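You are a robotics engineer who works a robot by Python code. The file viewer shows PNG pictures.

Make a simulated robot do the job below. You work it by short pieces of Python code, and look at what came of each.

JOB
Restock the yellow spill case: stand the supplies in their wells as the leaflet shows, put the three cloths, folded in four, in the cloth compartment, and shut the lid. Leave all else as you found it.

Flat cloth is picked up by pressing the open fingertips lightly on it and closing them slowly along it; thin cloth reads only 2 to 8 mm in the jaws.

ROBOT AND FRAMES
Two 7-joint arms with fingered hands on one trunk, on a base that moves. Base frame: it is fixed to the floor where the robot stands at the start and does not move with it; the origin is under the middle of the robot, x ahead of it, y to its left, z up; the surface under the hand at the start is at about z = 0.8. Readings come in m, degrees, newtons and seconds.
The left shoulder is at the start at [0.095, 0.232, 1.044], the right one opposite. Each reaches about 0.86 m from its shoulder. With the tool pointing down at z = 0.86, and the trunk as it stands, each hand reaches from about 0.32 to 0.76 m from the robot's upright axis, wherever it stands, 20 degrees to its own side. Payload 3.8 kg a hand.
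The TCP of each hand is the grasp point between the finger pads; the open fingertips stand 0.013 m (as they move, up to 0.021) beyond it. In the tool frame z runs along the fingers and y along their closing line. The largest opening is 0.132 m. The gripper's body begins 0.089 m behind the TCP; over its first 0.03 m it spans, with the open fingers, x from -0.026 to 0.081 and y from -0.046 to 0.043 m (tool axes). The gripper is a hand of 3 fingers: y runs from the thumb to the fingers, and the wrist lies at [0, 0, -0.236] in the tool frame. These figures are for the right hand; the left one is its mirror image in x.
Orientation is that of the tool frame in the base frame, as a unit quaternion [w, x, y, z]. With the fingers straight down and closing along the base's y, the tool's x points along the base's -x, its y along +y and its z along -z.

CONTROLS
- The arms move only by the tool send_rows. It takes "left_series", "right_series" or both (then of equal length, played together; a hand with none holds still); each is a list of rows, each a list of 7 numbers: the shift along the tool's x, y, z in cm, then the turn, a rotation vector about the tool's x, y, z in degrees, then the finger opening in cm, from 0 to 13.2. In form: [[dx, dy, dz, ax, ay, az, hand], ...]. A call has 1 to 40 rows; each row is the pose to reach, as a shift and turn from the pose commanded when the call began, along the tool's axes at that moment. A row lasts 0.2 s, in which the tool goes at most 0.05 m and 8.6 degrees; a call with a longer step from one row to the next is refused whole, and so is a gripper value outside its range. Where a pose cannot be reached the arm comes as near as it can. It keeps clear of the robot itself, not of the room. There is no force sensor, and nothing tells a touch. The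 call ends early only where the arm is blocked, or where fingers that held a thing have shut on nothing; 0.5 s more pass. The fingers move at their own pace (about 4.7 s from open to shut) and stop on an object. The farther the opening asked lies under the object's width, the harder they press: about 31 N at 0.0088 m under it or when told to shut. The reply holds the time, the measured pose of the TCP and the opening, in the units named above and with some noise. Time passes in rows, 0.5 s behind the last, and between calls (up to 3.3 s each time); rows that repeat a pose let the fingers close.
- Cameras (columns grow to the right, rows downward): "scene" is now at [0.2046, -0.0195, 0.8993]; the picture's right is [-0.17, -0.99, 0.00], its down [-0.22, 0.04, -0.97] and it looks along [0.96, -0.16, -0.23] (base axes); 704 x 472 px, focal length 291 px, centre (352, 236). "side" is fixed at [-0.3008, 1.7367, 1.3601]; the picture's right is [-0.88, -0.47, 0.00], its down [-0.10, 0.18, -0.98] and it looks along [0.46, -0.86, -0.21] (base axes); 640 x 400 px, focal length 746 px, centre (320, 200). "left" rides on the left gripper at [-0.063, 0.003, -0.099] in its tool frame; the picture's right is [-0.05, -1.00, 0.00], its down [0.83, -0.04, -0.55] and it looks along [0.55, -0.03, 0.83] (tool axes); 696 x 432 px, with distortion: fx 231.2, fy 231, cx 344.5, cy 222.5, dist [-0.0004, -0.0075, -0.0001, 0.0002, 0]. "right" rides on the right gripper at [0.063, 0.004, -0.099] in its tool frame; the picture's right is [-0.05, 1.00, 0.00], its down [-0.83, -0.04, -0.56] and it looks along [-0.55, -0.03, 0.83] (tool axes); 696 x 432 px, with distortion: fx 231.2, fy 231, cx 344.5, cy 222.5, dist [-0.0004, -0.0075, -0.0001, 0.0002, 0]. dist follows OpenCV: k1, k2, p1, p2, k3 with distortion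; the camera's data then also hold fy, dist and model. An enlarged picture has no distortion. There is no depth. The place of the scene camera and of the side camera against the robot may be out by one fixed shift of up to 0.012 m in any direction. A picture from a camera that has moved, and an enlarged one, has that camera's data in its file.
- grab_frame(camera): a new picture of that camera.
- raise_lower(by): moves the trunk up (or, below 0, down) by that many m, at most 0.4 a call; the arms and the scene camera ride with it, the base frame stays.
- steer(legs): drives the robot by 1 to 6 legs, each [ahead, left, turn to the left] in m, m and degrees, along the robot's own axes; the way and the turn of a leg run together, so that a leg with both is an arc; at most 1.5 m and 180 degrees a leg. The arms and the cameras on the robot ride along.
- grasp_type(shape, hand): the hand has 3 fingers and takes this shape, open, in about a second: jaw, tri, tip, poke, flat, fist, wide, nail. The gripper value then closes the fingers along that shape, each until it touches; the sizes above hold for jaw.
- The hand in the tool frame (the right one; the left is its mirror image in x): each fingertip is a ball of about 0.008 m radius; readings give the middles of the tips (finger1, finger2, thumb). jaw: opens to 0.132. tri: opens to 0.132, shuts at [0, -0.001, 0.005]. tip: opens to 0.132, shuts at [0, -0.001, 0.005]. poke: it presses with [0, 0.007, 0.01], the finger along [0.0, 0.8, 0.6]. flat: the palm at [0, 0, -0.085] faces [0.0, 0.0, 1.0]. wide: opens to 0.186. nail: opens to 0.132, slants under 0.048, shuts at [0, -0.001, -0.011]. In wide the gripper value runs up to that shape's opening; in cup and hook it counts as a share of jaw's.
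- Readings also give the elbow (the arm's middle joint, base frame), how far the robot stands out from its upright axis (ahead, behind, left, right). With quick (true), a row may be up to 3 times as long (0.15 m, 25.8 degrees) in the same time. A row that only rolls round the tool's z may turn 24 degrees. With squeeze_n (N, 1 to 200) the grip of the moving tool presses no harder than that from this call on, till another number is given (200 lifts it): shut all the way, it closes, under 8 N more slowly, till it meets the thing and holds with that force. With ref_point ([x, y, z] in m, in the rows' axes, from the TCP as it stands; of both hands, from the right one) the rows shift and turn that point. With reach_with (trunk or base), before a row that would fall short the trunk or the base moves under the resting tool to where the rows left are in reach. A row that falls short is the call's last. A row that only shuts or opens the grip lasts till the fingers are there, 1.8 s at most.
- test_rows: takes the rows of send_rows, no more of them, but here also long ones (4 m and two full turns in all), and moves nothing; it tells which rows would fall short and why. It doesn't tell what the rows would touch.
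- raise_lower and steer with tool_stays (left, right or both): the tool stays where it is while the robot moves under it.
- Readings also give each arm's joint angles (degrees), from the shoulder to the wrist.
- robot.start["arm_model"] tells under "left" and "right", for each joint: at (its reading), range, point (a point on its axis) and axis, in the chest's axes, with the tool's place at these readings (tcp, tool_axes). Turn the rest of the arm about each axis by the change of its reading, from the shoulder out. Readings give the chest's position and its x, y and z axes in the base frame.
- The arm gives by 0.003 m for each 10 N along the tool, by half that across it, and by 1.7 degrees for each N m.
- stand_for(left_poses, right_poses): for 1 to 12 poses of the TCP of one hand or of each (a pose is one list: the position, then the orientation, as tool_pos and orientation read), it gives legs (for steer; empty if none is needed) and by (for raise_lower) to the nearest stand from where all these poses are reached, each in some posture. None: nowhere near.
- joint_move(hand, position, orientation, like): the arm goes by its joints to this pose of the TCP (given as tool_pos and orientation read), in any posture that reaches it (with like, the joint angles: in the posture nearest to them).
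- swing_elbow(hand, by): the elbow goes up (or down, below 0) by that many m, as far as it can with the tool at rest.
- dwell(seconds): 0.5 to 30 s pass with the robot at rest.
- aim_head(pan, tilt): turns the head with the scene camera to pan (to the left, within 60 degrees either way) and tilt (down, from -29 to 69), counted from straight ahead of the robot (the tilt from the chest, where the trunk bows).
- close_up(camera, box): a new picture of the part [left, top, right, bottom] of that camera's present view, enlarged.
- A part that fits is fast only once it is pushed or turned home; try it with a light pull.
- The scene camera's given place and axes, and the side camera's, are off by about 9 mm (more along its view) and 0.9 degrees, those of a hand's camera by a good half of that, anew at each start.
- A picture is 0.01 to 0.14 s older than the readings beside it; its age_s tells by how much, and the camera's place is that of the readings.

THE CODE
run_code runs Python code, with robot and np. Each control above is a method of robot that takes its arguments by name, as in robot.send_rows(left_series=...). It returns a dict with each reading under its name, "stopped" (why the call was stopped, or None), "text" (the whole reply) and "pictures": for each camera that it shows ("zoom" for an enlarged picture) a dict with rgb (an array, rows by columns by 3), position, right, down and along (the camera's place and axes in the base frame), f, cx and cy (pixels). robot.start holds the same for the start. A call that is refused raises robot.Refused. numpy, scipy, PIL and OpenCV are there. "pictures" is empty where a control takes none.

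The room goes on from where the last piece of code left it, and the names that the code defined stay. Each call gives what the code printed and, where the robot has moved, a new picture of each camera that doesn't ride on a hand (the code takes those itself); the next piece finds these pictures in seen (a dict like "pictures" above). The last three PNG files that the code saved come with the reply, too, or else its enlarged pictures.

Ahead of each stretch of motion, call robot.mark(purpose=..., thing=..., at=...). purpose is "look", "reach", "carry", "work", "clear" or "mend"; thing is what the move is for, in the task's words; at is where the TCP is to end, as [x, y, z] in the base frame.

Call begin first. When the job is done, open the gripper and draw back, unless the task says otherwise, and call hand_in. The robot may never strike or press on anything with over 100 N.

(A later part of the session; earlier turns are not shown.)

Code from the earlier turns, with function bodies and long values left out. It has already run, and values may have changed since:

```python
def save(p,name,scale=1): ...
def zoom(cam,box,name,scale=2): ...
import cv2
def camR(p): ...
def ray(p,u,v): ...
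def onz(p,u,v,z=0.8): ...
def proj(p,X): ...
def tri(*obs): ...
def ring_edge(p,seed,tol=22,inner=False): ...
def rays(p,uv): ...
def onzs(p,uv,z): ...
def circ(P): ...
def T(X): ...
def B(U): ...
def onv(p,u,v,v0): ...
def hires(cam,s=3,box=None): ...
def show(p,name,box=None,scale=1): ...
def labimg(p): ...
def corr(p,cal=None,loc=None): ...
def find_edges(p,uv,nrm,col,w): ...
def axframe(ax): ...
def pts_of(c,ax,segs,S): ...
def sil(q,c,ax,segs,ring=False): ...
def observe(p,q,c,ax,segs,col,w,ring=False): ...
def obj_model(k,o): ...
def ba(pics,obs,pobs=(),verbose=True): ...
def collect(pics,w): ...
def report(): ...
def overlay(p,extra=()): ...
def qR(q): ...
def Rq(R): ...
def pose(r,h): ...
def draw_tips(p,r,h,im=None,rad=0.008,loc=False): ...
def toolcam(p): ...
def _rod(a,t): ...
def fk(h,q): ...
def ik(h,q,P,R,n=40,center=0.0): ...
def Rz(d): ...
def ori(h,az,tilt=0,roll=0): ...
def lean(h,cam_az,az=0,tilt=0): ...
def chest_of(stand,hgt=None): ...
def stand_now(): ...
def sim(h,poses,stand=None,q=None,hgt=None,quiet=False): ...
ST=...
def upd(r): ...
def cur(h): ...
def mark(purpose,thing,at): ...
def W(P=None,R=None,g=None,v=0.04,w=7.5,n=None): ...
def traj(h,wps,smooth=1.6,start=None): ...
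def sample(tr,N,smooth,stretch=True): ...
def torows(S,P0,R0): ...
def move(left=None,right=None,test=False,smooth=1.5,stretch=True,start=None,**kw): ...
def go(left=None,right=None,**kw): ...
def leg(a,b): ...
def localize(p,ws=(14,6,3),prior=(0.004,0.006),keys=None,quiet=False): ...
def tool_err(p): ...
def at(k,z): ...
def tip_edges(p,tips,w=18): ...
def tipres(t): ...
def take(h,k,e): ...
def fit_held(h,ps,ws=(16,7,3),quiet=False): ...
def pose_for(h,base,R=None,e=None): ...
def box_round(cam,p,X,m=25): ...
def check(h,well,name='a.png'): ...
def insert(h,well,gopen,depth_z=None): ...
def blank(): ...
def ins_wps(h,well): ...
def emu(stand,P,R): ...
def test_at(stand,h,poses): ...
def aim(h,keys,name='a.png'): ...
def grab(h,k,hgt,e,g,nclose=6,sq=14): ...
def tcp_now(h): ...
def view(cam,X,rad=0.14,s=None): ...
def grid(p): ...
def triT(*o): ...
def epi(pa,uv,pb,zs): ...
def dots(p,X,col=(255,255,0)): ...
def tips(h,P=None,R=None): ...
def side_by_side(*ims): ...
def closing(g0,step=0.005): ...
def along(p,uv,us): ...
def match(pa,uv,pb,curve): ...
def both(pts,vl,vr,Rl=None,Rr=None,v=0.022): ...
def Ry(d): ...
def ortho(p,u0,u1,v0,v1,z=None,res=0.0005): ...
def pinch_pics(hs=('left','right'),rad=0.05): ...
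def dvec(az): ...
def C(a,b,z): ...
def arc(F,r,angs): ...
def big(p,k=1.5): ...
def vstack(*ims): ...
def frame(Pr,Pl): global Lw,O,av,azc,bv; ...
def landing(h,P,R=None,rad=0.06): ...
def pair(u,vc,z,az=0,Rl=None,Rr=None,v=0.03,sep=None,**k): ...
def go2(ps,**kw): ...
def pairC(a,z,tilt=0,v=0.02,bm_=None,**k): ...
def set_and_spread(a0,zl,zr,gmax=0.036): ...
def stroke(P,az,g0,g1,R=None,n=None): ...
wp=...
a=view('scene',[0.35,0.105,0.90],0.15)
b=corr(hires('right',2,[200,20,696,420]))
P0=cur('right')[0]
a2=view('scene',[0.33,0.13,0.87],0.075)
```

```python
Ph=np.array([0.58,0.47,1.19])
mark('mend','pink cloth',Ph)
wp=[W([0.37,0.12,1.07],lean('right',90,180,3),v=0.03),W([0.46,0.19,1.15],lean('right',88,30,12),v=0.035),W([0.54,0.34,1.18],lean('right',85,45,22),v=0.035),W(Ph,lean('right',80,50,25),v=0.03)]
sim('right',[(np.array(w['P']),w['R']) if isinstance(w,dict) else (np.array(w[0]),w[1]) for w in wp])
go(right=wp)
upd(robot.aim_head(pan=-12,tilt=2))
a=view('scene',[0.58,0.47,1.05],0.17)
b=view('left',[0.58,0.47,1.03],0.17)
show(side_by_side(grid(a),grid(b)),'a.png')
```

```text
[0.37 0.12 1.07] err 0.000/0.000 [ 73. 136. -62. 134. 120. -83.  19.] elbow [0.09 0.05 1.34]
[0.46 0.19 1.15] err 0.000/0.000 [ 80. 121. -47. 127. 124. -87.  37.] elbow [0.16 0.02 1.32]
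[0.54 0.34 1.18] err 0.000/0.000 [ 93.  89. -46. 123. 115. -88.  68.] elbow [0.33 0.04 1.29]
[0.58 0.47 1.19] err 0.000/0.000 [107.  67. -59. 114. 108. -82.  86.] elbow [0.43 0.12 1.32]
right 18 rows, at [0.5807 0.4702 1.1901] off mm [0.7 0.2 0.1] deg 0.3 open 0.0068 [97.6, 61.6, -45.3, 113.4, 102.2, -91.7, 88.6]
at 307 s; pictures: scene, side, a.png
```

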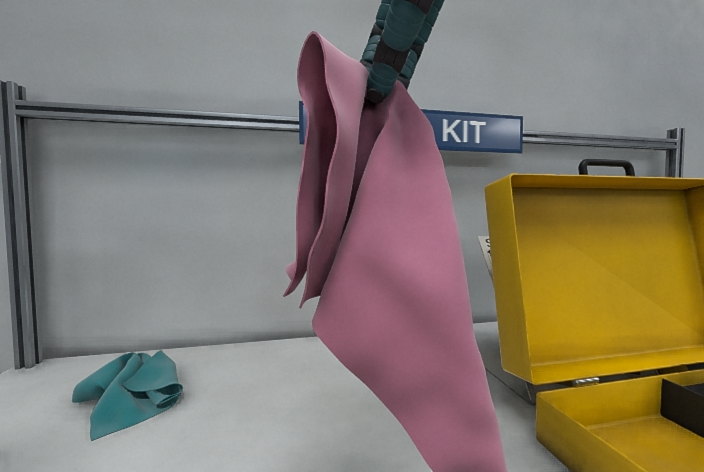

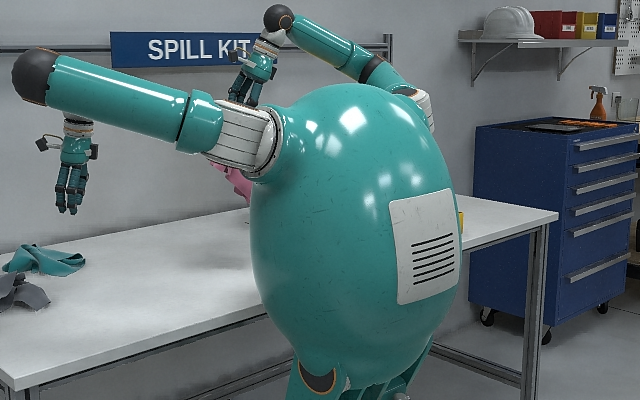

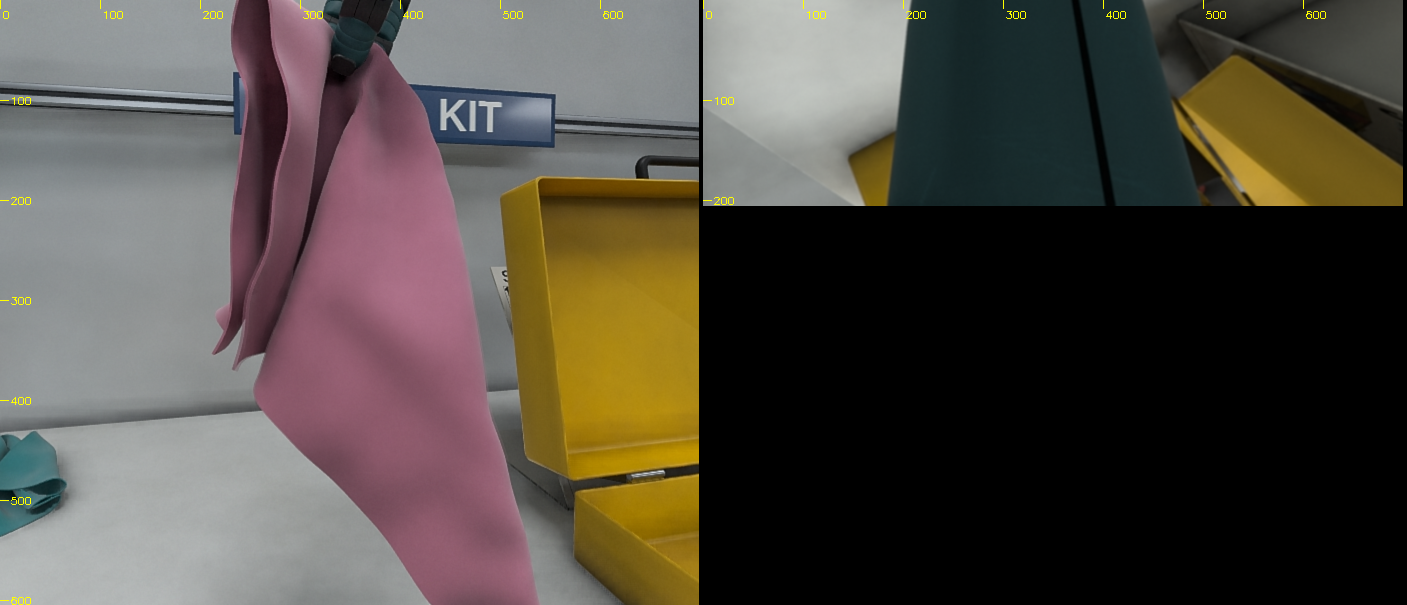

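```python
a=view('scene',[0.59,0.52,1.07],0.06)
b=view('right',[0.59,0.52,1.07],0.07,4)
show(side_by_side(grid(a),grid(b)),'a.png')
c=view('side',[0.58,0.47,1.05],0.16); show(grid(c),'b.png')
print(a['position'],T(a['position']),T(b['position']))
```

```text
[0.5301 0.3888 1.1008] [0.3878 0.5309 1.1008] [0.5659 0.4927 1.2933]
at 307 s; pictures: a.png, b.png
```

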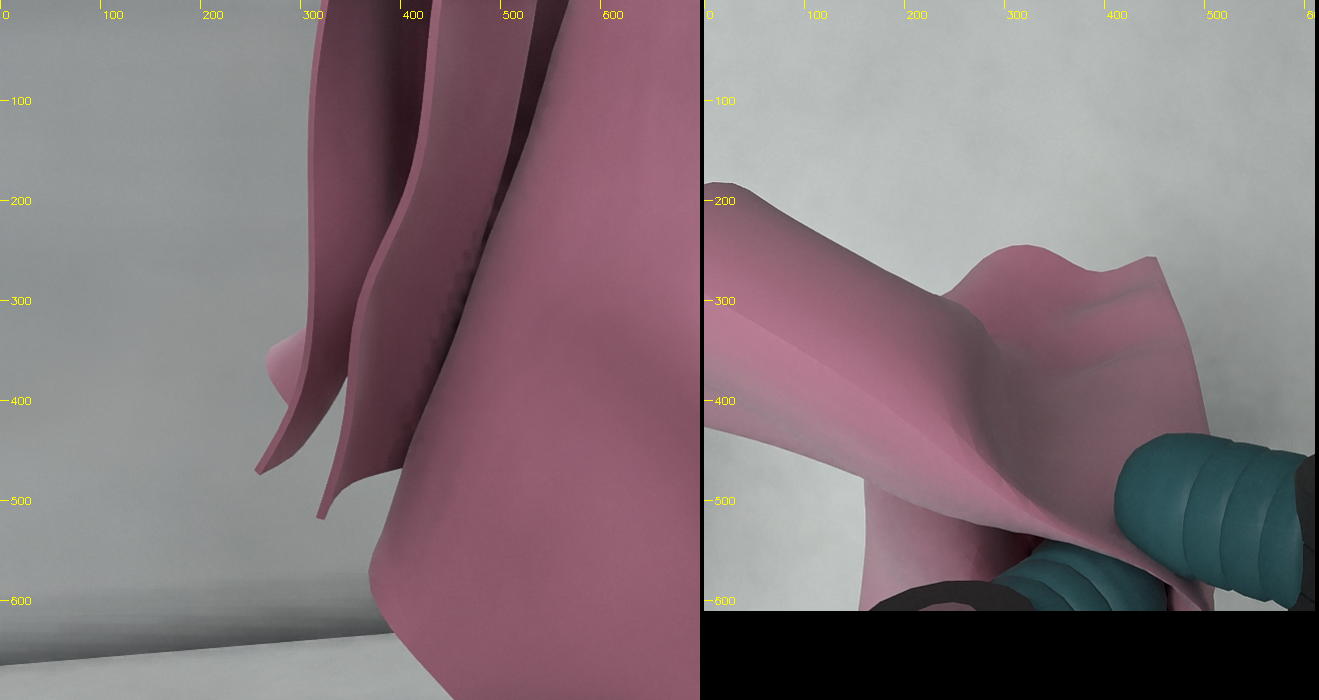

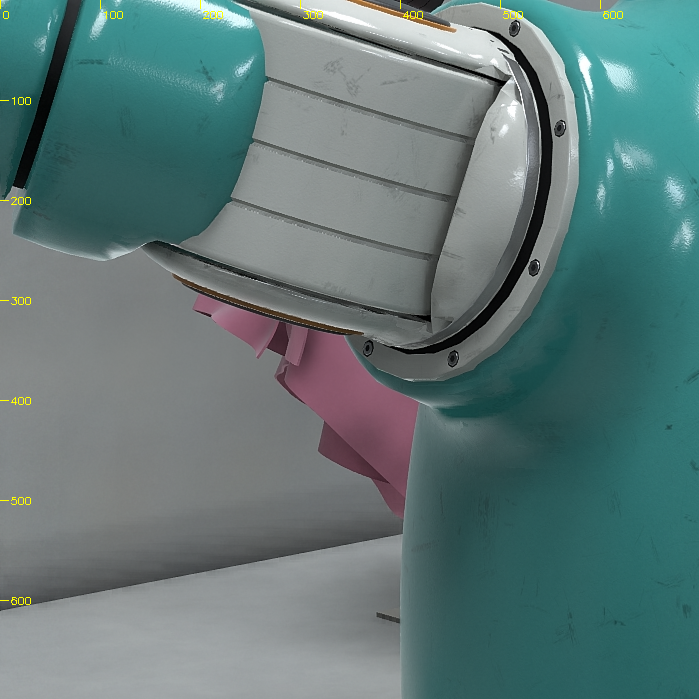

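```python
c=view('side',[0.58,0.53,1.04],0.06); 
for nm,pa in [('c1',(258,472)),('c2',(321,518))]:
    pass
show(side_by_side(grid(a),grid(c)),'a.png')
```

```text
at 307 s; pictures: a.png
```

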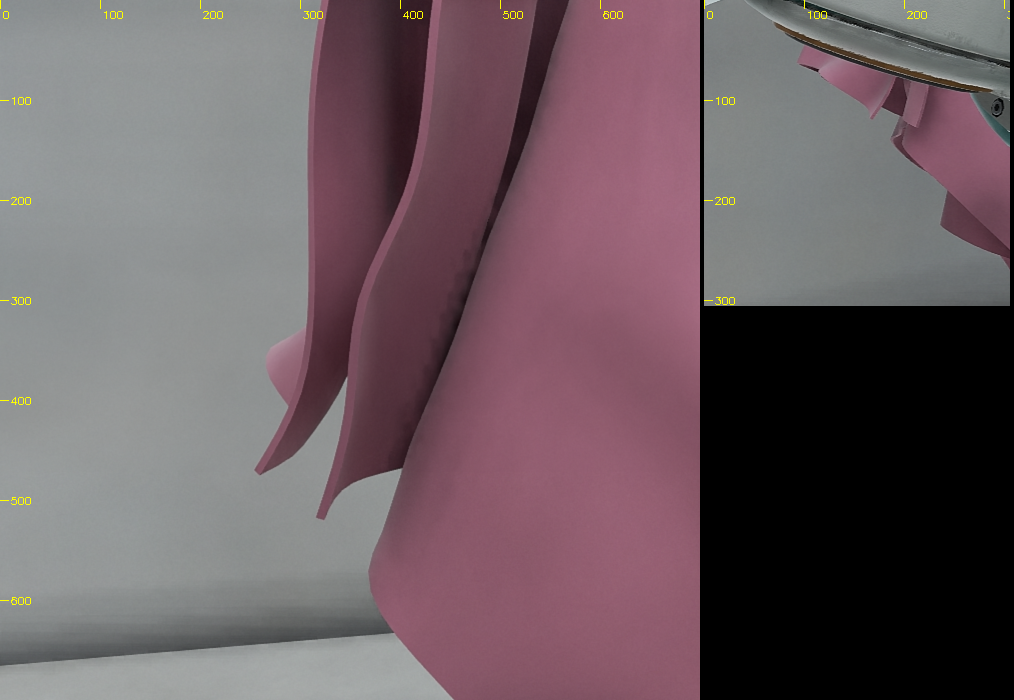

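```python
for nm,pa,pc in [('c1',(258,472),(169,118)),('c2',(321,518),(214,126)),('bulge',(266,360),(96,63)),('c2 in',(350,483),(202,123)),('c1in',(300,445),(160,106)),('big',(370,575),(189,142))]:
    X,r=triT((a,*pa),(c,*pc)); print(nm,X.round(3),np.round(r,4))
print(cur('left'))
```

```text
c1 [0.562 0.535 1.057] [0. 0.]
c2 [0.545 0.527 1.055] [0.0002 0.0002]
bulge [0.61  0.534 1.069] [0.0034 0.0034]
c2 in [0.559 0.522 1.054] [0.0008 0.0008]
c1in [0.576 0.529 1.058] [0.0009 0.0009]
big [0.569 0.519 1.041] [0.0033 0.0033]
(array([0.6598, 0.8594, 1.0199]), array([[-0.6925, -0.7029,  0.1624],
       [-0.7031,  0.708 ,  0.0663],
       [-0.1616, -0.0683, -0.9845]]))
at 307 s; pictures: none, as the robot has not moved
```

```python
mark('look','pink cloth',cur('right')[0])
upd(robot.aim_head(pan=-8,tilt=16))
a=view('scene',[0.57,0.46,0.98],0.11)
c=view('side',[0.58,0.47,0.98],0.10)
b=view('right',[0.58,0.47,0.98],0.12,3)
show(side_by_side(grid(a),grid(c)),'a.png'); show(grid(b),'b.png')
```

```text
at 308 s; pictures: scene, side, a.png, b.png
```

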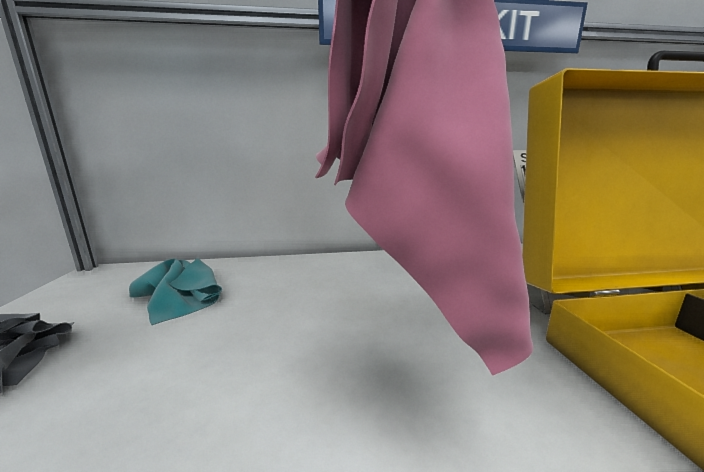

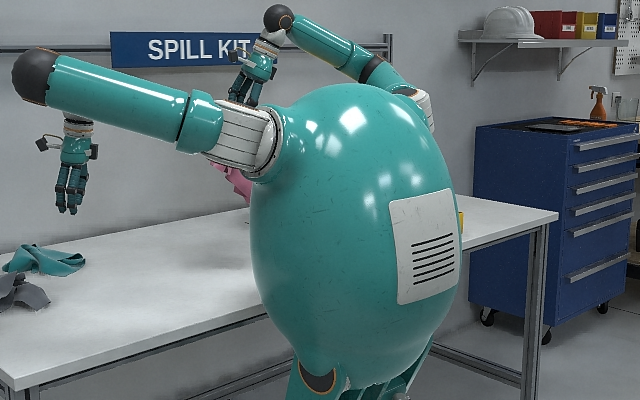

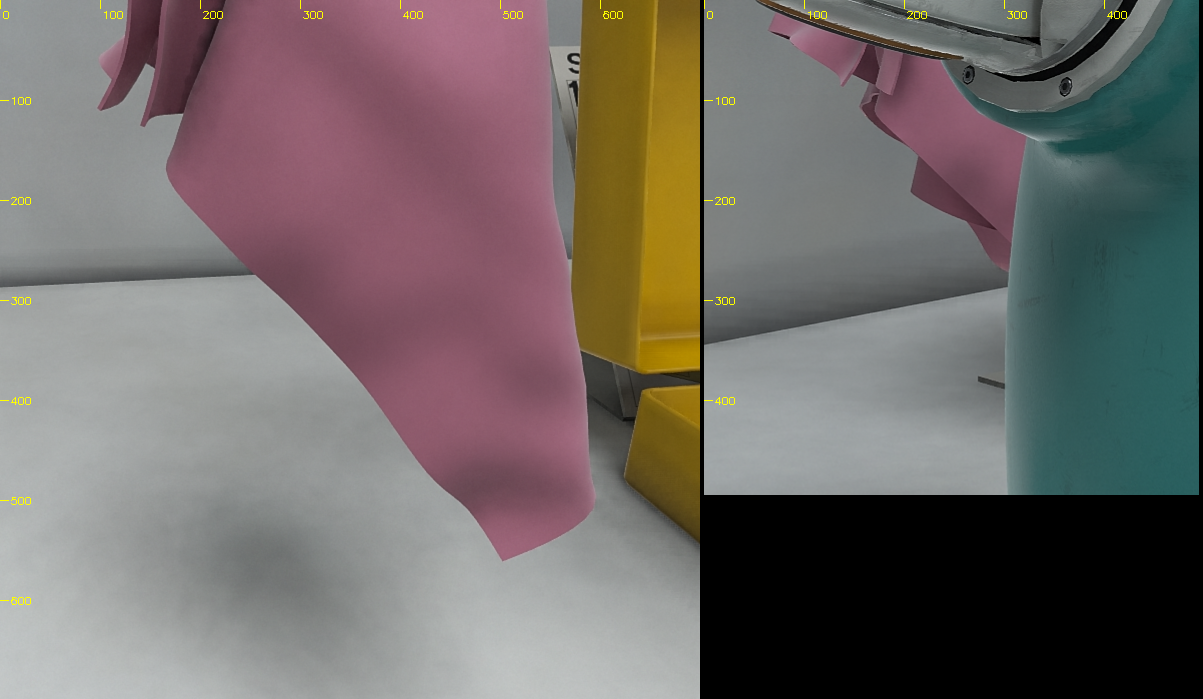

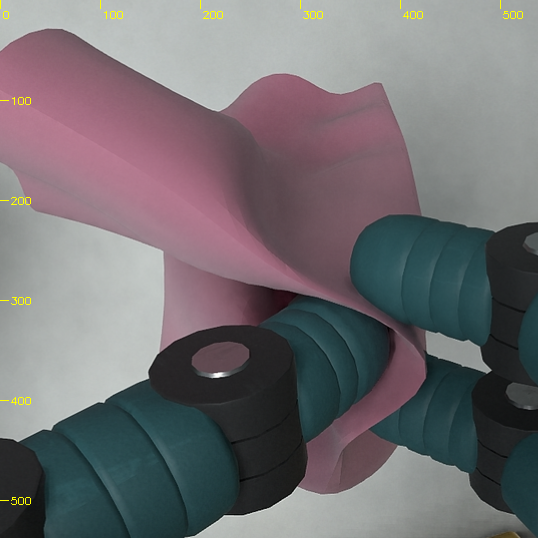

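```python
def rayT(p,u,v):
    d=p['along']+p['right']*(u-p['cx'])/p['f']+p['down']*(v-p['cy'])/p['f']; d/=np.linalg.norm(d); o=T(p['position']); return o,T(p['position']+d)-o
o,d=rayT(a,502,560); P0=cur('right')[0]
for t in np.arange(0.2,0.32,0.02): X=o+t*d; print(X.round(3),np.linalg.norm(X-P0).round(3))
a_low=a
for az in (275,292):
  for tl in (55,68):
    R=lean('left',az,az,tl); print(az,tl); sim('left',[(np.array([0.60,0.70,1.0]),lean('left',350,300,40)),(np.array([0.55,0.55,0.96]),R),(np.array([0.55,0.42,0.95]),R)])
```

```text
[0.512 0.441 0.949] 0.252
[0.525 0.432 0.936] 0.262
[0.537 0.422 0.924] 0.274
[0.549 0.412 0.912] 0.286
[0.562 0.402 0.899] 0.299
[0.574 0.393 0.887] 0.313
275 55
[0.6 0.7 1. ] err 0.000/0.000 [ 82.  84. -76. 126. -87.  38. -40.] elbow [0.35 1.07 1.24]
[0.55 0.55 0.96] err 0.000/0.000 [  69.   62.  -70.  121.  -84.   30. -114.] elbow [0.42 1.02 1.14]
[0.55 0.42 0.95] err 0.000/0.000 [  76.   40.  -75.  111. -108.   31.  -87.] elbow [0.49 0.91 1.11]
275 68
[0.6 0.7 1. ] err 0.000/0.000 [ 82.  84. -76. 126. -87.  38. -40.] elbow [0.35 1.07 1.24]
[0.55 0.55 0.96] err 0.000/0.000 [  50.   59.  -55.  118.  -72.   28. -135.] elbow [0.38 1.03 1.07]
[0.55 0.42 0.95] err 0.000/0.000 [  64.   40.  -69.  111. -104.   21. -102.] elbow [0.46 0.93 1.06]
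292 55
[0.6 0.7 1. ] err 0.000/0.000 [ 82.  84. -76. 126. -87.  38. -40.] elbow [0.35 1.07 1.24]
[0.55 0.55 0.96] err 0.000/0.000 [  62.   61.  -65.  132. -128.   36.  -65.] elbow [0.41 1.02 1.11]
[0.55 0.42 0.95] err 0.000/0.000 [  61.   32.  -61.  120. -139.   53.  -62.] elbow [0.46 0.89 1.03]
292 68
[0.6 0.7 1. ] err 0.000/0.000 [ 82.  84. -76. 126. -87.  38. -40.] elbow [0.35 1.07 1.24]
[0.55 0.55 0.96] err 0.000/0.000 [  44.   59.  -54.  130. -131.   25.  -76.] elbow [0.36 1.03 1.05]
[0.55 0.42 0.95] err 0.000/0.000 [  39.   24.  -47.  120. -143.   48.  -83.] elbow [0.37 0.88 0.93]
at 308 s; pictures: none, as the robot has not moved
```

```python
Rl=lean('left',286,286,75); c1e=np.array([0.640,0.524,1.057]); Ppre=c1e+[0,0,0.012]-0.06*Rl[:,2]
mark('reach','pink cloth corner',c1e)
wl=[W([0.655,0.77,1.05],lean('left',355,310,35),g=0.03,v=0.03),W([0.63,0.66,1.085],lean('left',305,290,65),g=0.026,v=0.03),W(Ppre,Rl,g=0.026,v=0.02)]
wr=[W([0.60,0.47,1.19],lean('right',28,-2,25),v=0.01,w=4.5)]
sim('left',[(np.array(w['P']),w['R']) if isinstance(w,dict) else (np.array(w[0]),w[1]) for w in wl])
go(left=wl,right=wr)
a=view('scene',c1e,0.06); b=view('left',c1e,0.06,3.5); c=view('side',c1e,0.06)
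show(side_by_side(grid(a),grid(b)),'a.png'); show(grid(c),'b.png')
```

```text
[0.655 0.77  1.05 ] err 0.000/0.000 [ 89.  87. -76. 114. -76.  50. -49.] elbow [0.34 1.07 1.27]
[0.63  0.66  1.085] err 0.000/0.000 [  63.   80.  -52.  118.  -55.   30. -114.] elbow [0.35 1.08 1.19]
[0.624  0.5797 1.0845] err 0.000/0.000 [  57.   65.  -46.  117.  -67.   25. -124.] elbow [0.39 1.04 1.12]
left 21 rows, at [0.6241 0.5807 1.0856] off mm [0.1 1.  1.1] deg 0.4 open 0.0252 [66.5, 70.3, -59.4, 117.9, -51.2, 17.4, -136.7]
right 21 rows, at [0.6006 0.4699 1.1906] off mm [ 0.6 -0.1  0.6] deg 0.4 open 0.0068 [112.9, 54.8, -61.9, 111.7, 93.4, -100.4, 144.3]
at 314 s; pictures: scene, side, a.png, b.png
```

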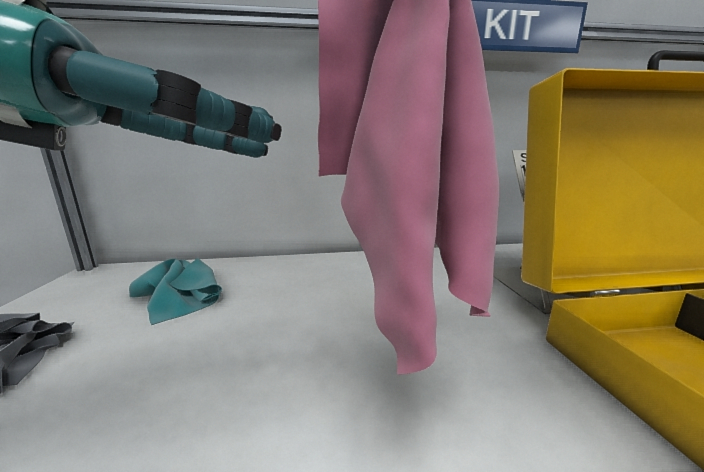

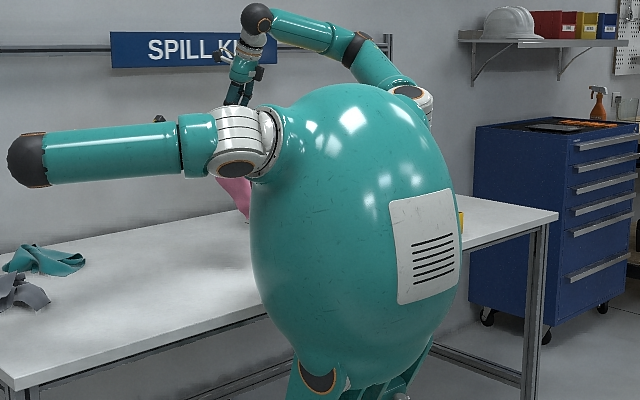

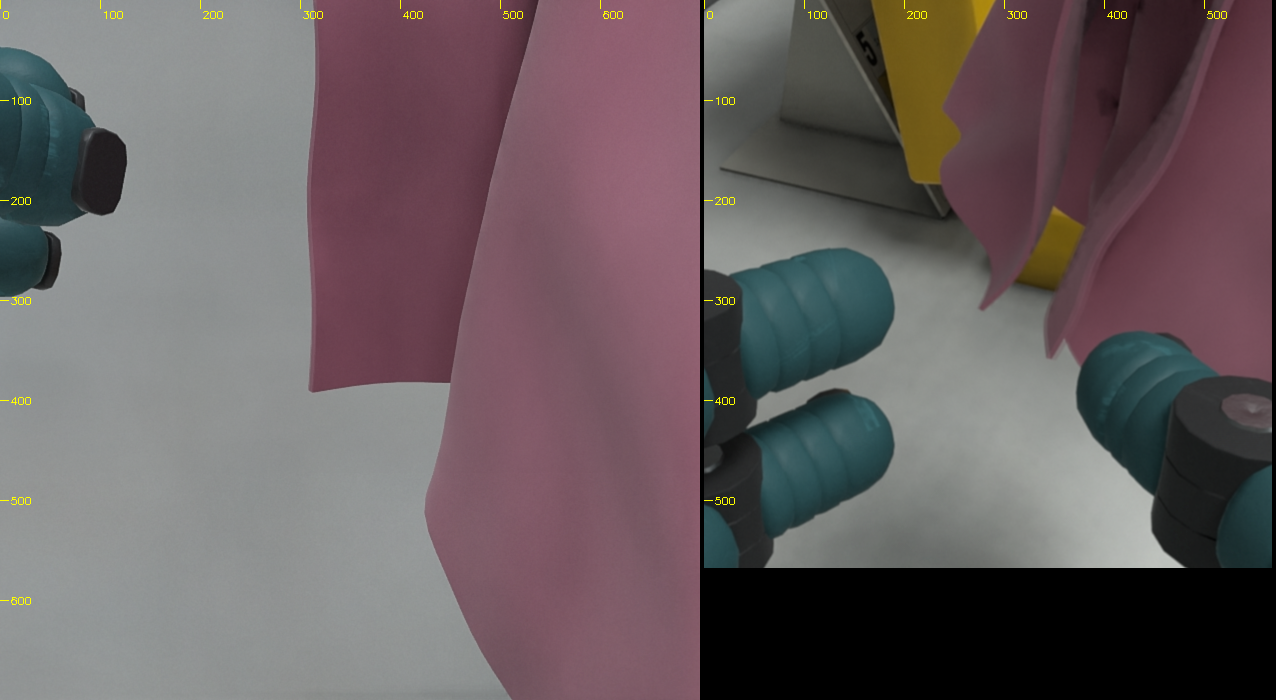

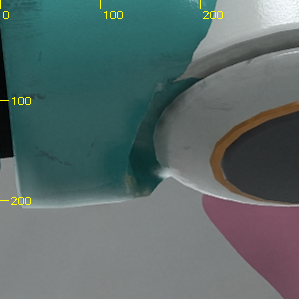

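```python
Pl,Rl_=cur('left')
def tf(X,h='left'):
    P,R=cur(h); return R.T@(np.array(X)-P)
X2,r=triT((a,311,391),(b,346,356)); print('c2',X2.round(4),r,tf(X2).round(4))
for uv in [(344,310),(362,268),(388,220)]:
    X,r=match(b,uv,a,[(311,391),(313,300),(308,200),(316,60)]); print('c2 edge',X.round(4),np.round(r,4),tf(X).round(4))
# c1: along its ray, at depths 8..16 mm behind c2
for uv in [(277,308),(320,255),(337,200),(335,150)]:
    o,d=rayT(b,*uv); ol,dl=tf(o),Rl_.T@d
    out=[]
    for dz in (0.005,0.013):
        # edge is vertical: tool z of the edge falls with height
        t=((X2+dz*dvec(286)-o)@dvec(286))/(d@dvec(286)); X=o+t*d; out.append((X.round(4),tf(X).round(4)))
    print(uv,out)
print(ST['left_fingertips'])
```

```text
c2 [0.6236 0.5323 1.0506] [0.0014, 0.0014] [ 0.0221 -0.014   0.0537]
c2 edge [0.6255 0.5308 1.0595] [0.0001 0.0001] [ 0.013  -0.0126  0.0534]
c2 edge [0.623  0.5306 1.0706] [0. 0.] [ 0.0023 -0.0151  0.05  ]
c2 edge [0.6194 0.5306 1.0823] [0.0001 0.0001] [-0.0087 -0.0184  0.0461]
(277, 308) [(array([0.6392, 0.5316, 1.0569]), array([0.0147, 0.0008, 0.0569])), (array([0.6414, 0.5239, 1.0499]), array([0.0195, 0.0008, 0.0665]))]
(320, 255) [(array([0.6316, 0.5294, 1.0707]), array([ 0.0014, -0.0071,  0.0534])), (array([0.6333, 0.5216, 1.0646]), array([ 0.0053, -0.0077,  0.0627]))]
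(337, 200) [(array([0.6293, 0.5288, 1.0831]), array([-0.0106, -0.0094,  0.0503])), (array([0.6309, 0.5209, 1.0778]), array([-0.0075, -0.0101,  0.0594]))]
(335, 150) [(array([0.6304, 0.5291, 1.0931]), array([-0.0202, -0.0083,  0.0478])), (array([0.6321, 0.5212, 1.0884]), array([-0.0177, -0.0089,  0.0567]))]
[[-0.0122, 0.0207, 0.0052], [0.0123, 0.0203, 0.0045], [0.0004, -0.0216, 0.004]]
at 314 s; pictures: none, as the robot has not moved
```

```python
Pl,Rl_=cur('left')
def tp(*x): return Pl+Rl_@np.array(x)
mark('reach','pink cloth corner',tp(0,0.0056,0.074))
go(left=[W(tp(0.013,0.0186,0.028),Rl_,v=0.015),W(tp(0.014,0.0176,0.049),Rl_,v=0.007),W(tp(0.011,0.0056,0.064),Rl_,v=0.006),W(tp(0.0,0.0056,0.074),Rl_,v=0.006)],smooth=0.6)
P=cur('left')[0]
a=view('scene',P,0.05); b=view('left',P,0.04,3.5)
show(side_by_side(grid(a),grid(b)),'a.png')
```

```text
left 12 rows, at [0.6491 0.5129 1.0666] off mm [-0.3 -0.6 -0.3] deg 0.2 open 0.0252 [76.6, 59.2, -71.2, 110.5, -58.6, 10.5, -129.2]
at 317 s; pictures: scene, side, a.png
```

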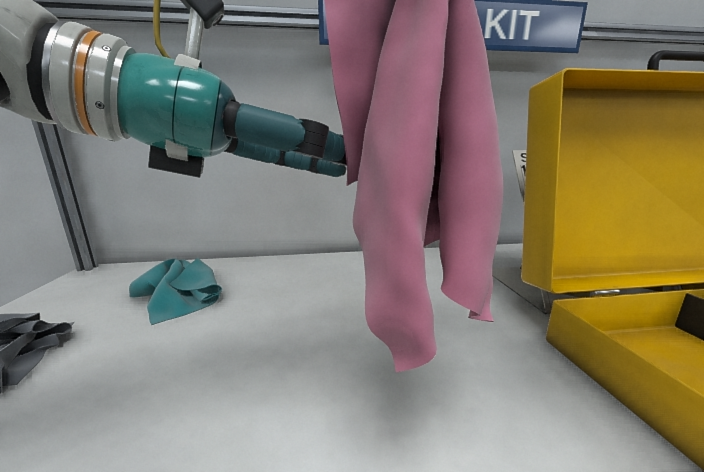

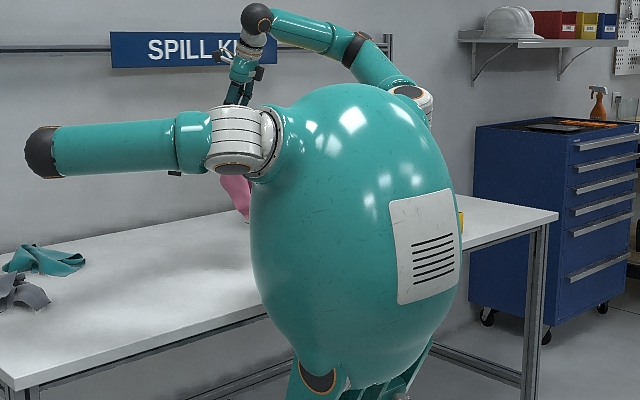

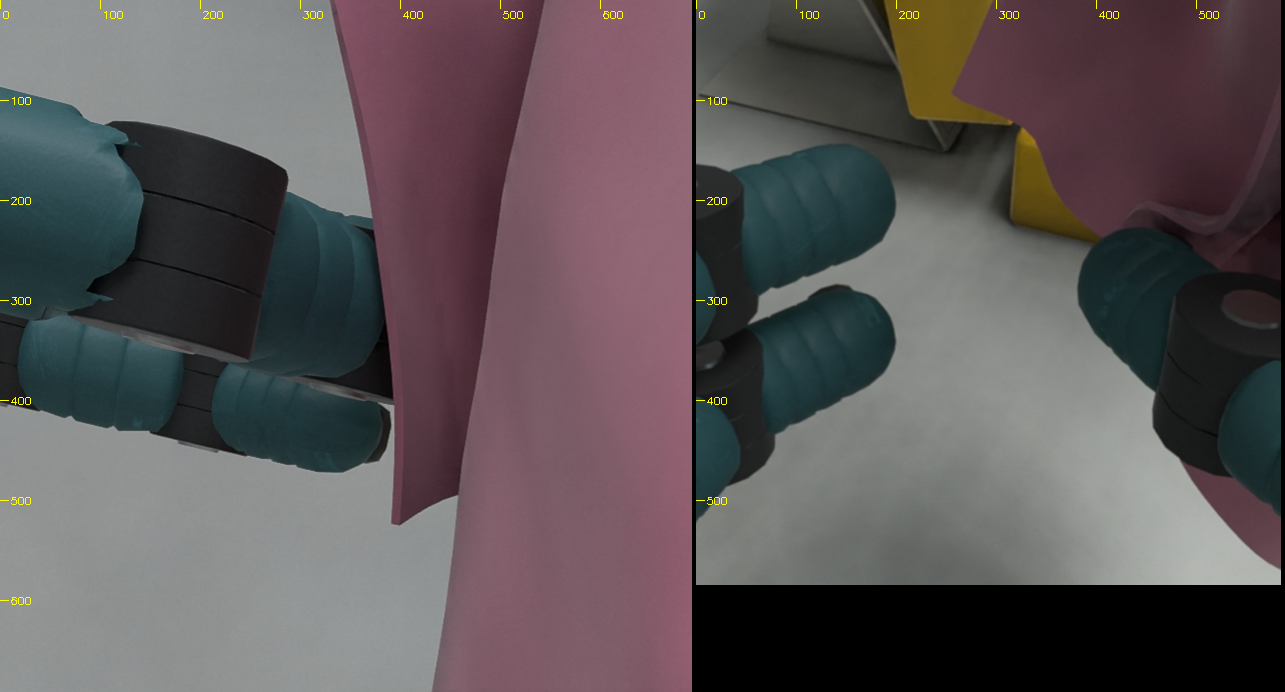

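```python
b=corr(hires('left',3,[250,60,520,300])); 
im=cv2.convertScaleAbs(b['rgb'],alpha=1.6,beta=0); bb=dict(b); bb['rgb']=im
show(grid(bb),'a.png')
```

```text
at 317 s; pictures: a.png
```

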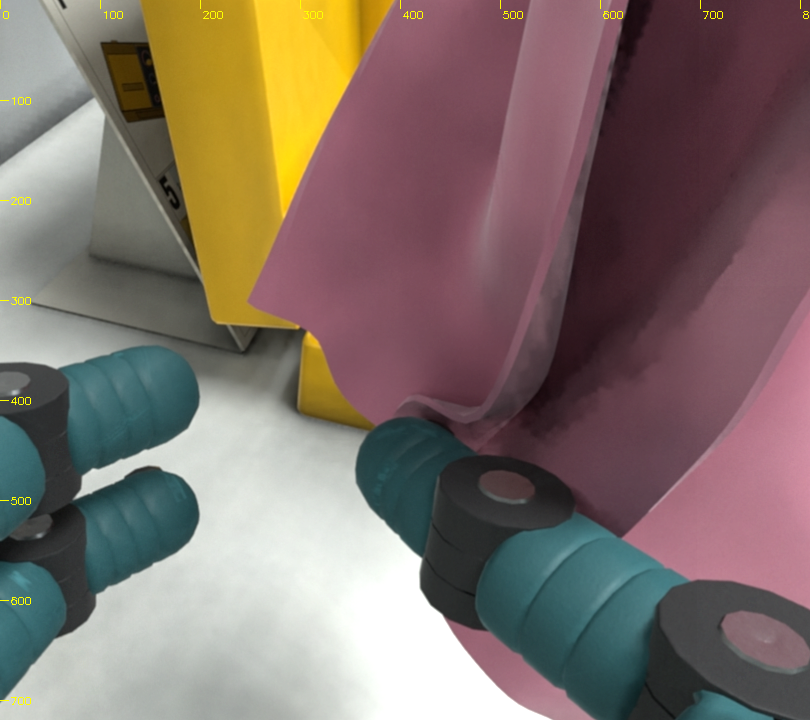

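```python
mark('mend','pink cloth corner',tp(0.002,0.003,0.051))
go(left=[W(tp(0.002,0.003,0.051),Rl_,v=0.008)],smooth=0.6)
b=corr(hires('left',3,[250,60,520,300])); bb=dict(b); bb['rgb']=cv2.convertScaleAbs(b['rgb'],alpha=1.6,beta=0)
a=view('scene',cur('left')[0],0.05)
show(side_by_side(grid(a),grid(bb)),'a.png')
```

```text
left 4 rows, at [0.6404 0.5349 1.071 ] off mm [-0.2  0.3  0.2] deg 0.2 open 0.0252 [73.4, 62.8, -67.7, 113.4, -57.5, 12.6, -130.7]
at 319 s; pictures: scene, side, a.png
```

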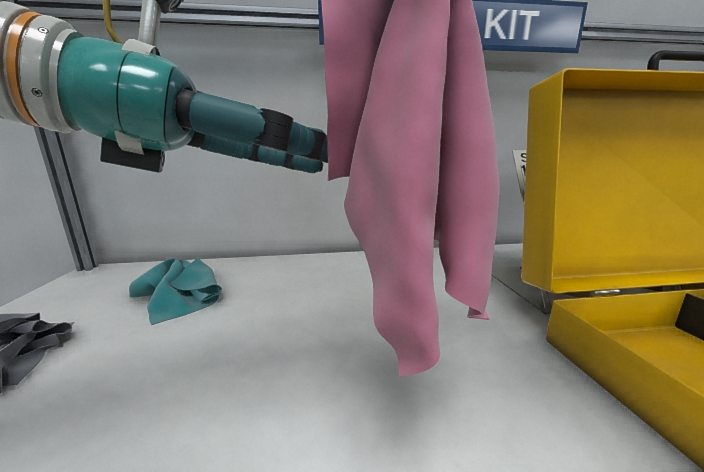

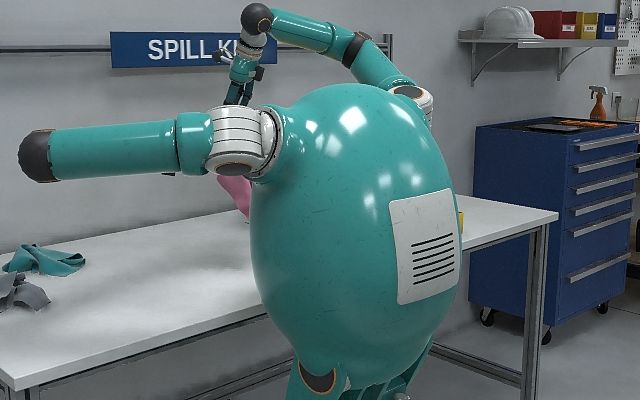

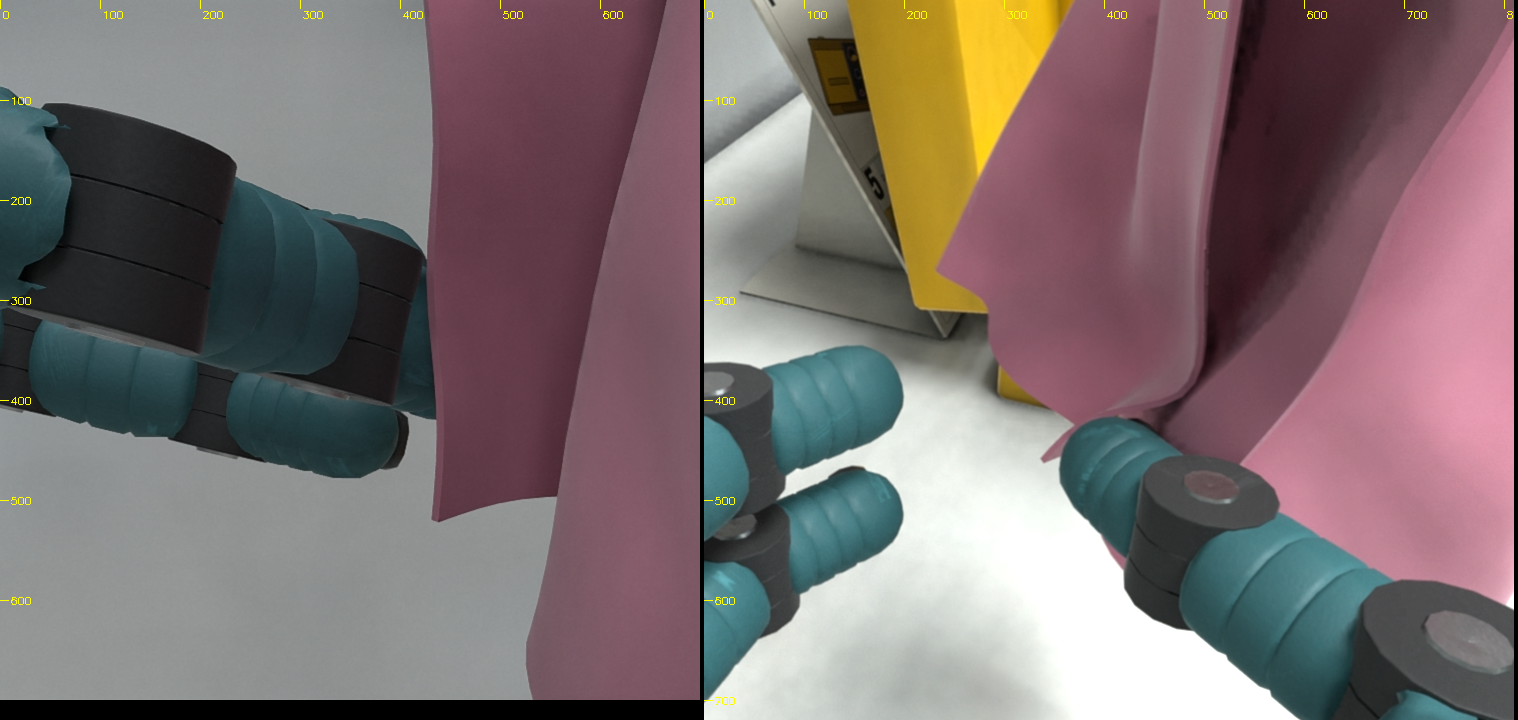

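```python
Pc,Rc=cur('left')
for uv in [(338,460),(375,420),(440,405),(490,380),(500,300),(510,200),(300,370),(285,305),(560,450),(640,330)]:
    o,d=rayT(b,*uv); ol,dl=tf(o),Rc.T@d
    print(uv,[ (ol+dl*(z-ol[2])/dl[2]).round(4).tolist() for z in (0.005,0.015,0.03)])
print(proj(b,B(tips('left'))).round())
r=view('right',Pc,0.07,4); rr=dict(r); show(grid(r),'a.png')
```

```text
(338, 460) [[0.0003, -0.0099, 0.005], [0.0064, -0.0111, 0.015], [0.0156, -0.0128, 0.03]]
(375, 420) [[-0.0074, -0.0152, 0.005], [-0.0021, -0.0169, 0.015], [0.006, -0.0194, 0.03]]
(440, 405) [[-0.0104, -0.0252, 0.005], [-0.0054, -0.0279, 0.015], [0.0022, -0.0319, 0.03]]
(490, 380) [[-0.015, -0.0322, 0.005], [-0.0104, -0.0356, 0.015], [-0.0035, -0.0408, 0.03]]
(500, 300) [[-0.0275, -0.0311, 0.005], [-0.0242, -0.0344, 0.015], [-0.0193, -0.0394, 0.03]]
(510, 200) [[-0.0411, -0.0296, 0.005], [-0.0391, -0.0328, 0.015], [-0.0363, -0.0375, 0.03]]
(300, 370) [[-0.0156, -0.0029, 0.005], [-0.0111, -0.0033, 0.015], [-0.0044, -0.0039, 0.03]]
(285, 305) [[-0.0257, -0.0002, 0.005], [-0.0223, -0.0003, 0.015], [-0.017, -0.0006, 0.03]]
(560, 450) [[-0.0029, -0.0462, 0.005], [0.0029, -0.0511, 0.015], [0.0117, -0.0584, 0.03]]
(640, 330) [[-0.0237, -0.0528, 0.005], [-0.02, -0.0583, 0.015], [-0.0145, -0.0665, 0.03]]
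[[147. 385.]
 [160. 515.]
 [409. 466.]]
at 319 s; pictures: a.png
```

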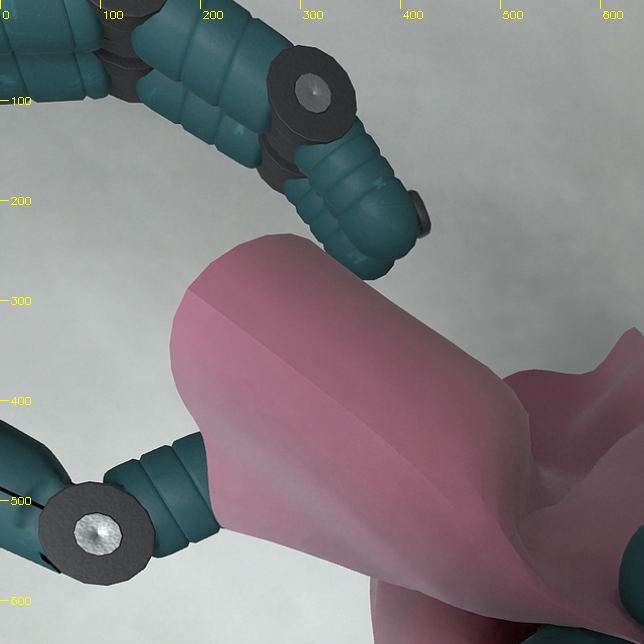

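```python
mark('mend','pink cloth corner',tp(0.006,-0.022,0.028))
go(left=[W(tp(0.003,0.004,0.033),Rl_,v=0.009),W(tp(0.005,-0.004,0.024),Rl_,v=0.008),W(tp(0.006,-0.022,0.028),Rl_,g=0.022,v=0.008)],smooth=0.6)
b=corr(hires('left',3,[250,60,520,300])); bb=dict(b); bb['rgb']=cv2.convertScaleAbs(b['rgb'],alpha=1.4,beta=0)
a=view('scene',tp(0.006,-0.015,0.05),0.05)
show(side_by_side(grid(a),grid(bb)),'a.png')
```

```text
left 7 rows, at [0.6102 0.5502 1.0729] off mm [0.1 0.1 0.2] deg 0.2 open 0.0228 [72.9, 68.1, -69.2, 120.5, -59.2, 9.4, -128.3]
at 321 s; pictures: scene, side, a.png
```

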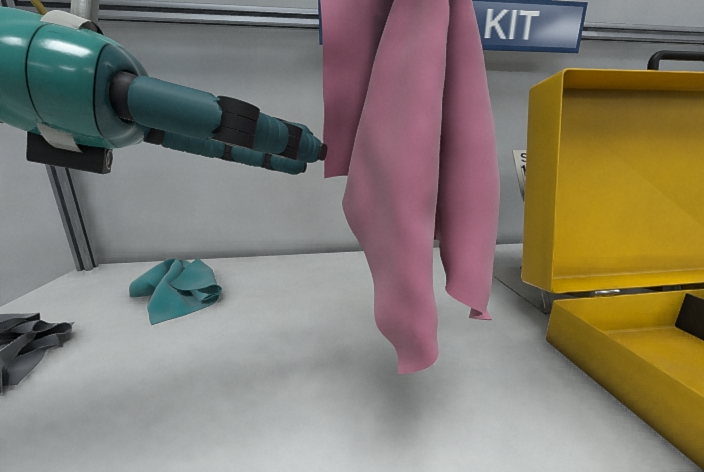

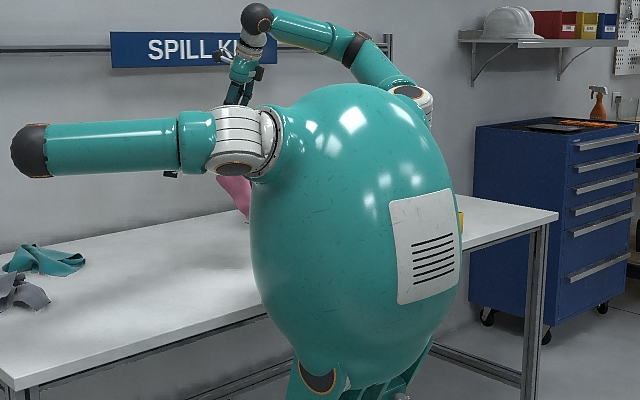

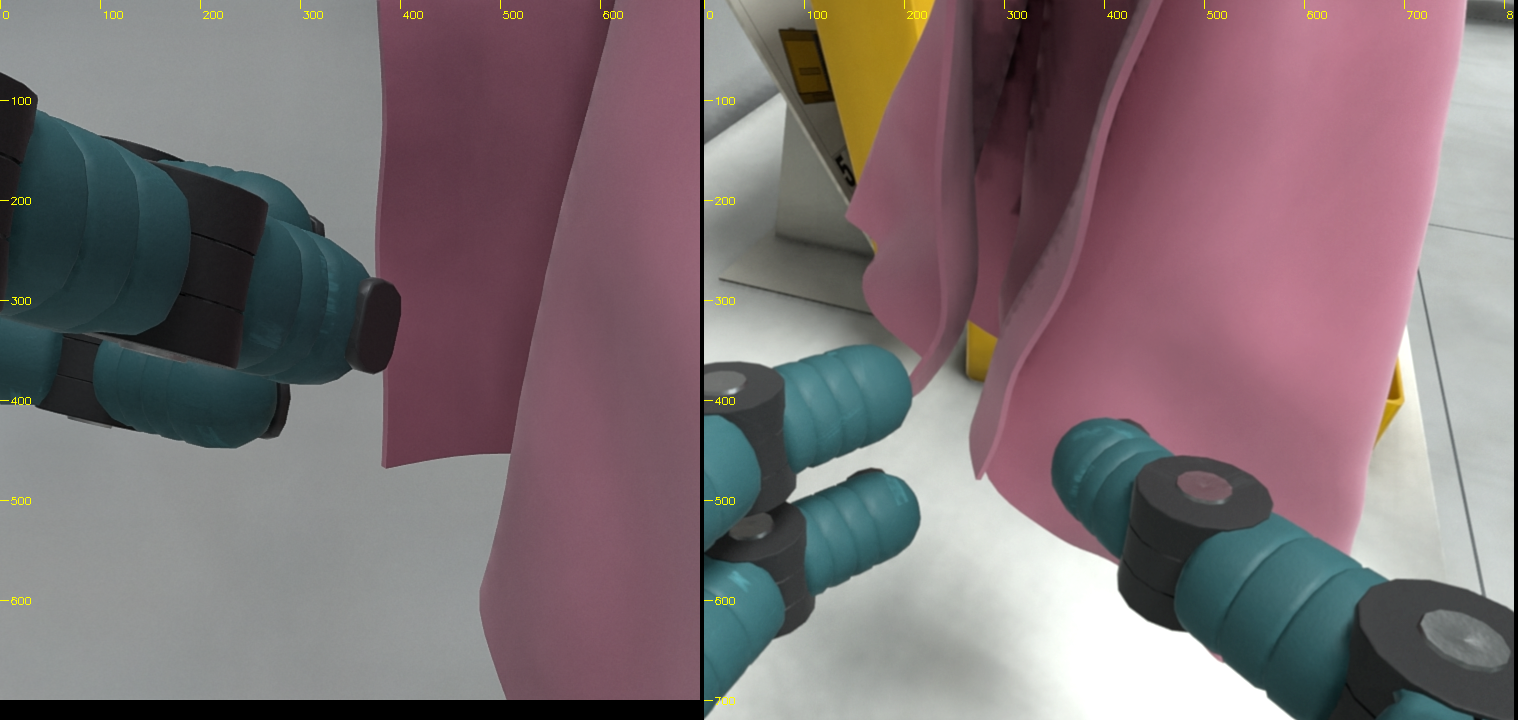

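```python
Pc,Rc=cur('left')
X2,r=triT((a,385,467),(b,276,478)); print(tf(X2).round(4),r)
for uv in [(270,430),(300,345),(355,270)]:
    X,r=match(b,uv,a,[(385,467),(383,350),(379,230),(384,100),(379,0)]); print(tf(X).round(4),np.round(r,4))
for uv in [(212,390),(238,310),(232,200)]:
    o,d=rayT(b,*uv); ol,dl=tf(o),Rc.T@d; print('c1',(ol+dl*(0.035-ol[2])/dl[2]).round(4))
```

```text
[ 0.0165 -0.      0.0273] [0.0018, 0.0018]
[0.0074 0.0018 0.0273] [0.0001 0.0001]
[-0.0132 -0.0029  0.0204] [0.0002 0.0002]
[-0.0285 -0.0106  0.0146] [0.0002 0.0002]
c1 [0.0028 0.0138 0.035 ]
c1 [-0.014   0.0085  0.035 ]
c1 [-0.0336  0.0096  0.035 ]
at 321 s; pictures: none, as the robot has not moved
```

```python
Pl,Rl_=cur('left')
mark('reach','pink cloth corner',tp(0,-0.008,0.036))
go(left=[W(tp(0.0,-0.0075,0.014),Rl_,v=0.008),W(tp(0.0,-0.008,0.036),Rl_,v=0.007)],smooth=0.6)
b=corr(hires('left',3,[250,60,520,300])); bb=dict(b); bb['rgb']=cv2.convertScaleAbs(b['rgb'],alpha=1.4,beta=0)
a=view('scene',cur('left')[0],0.05)
show(side_by_side(grid(a),grid(bb)),'a.png')
```

```text
left 6 rows, at [0.6121 0.514  1.0641] off mm [ 0.  -0.4  0.3] deg 0.2 open 0.0228 [83.6, 63.5, -82.3, 119.0, -62.6, 0.9, -122.6]
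at 323 s; pictures: scene, side, a.png
```

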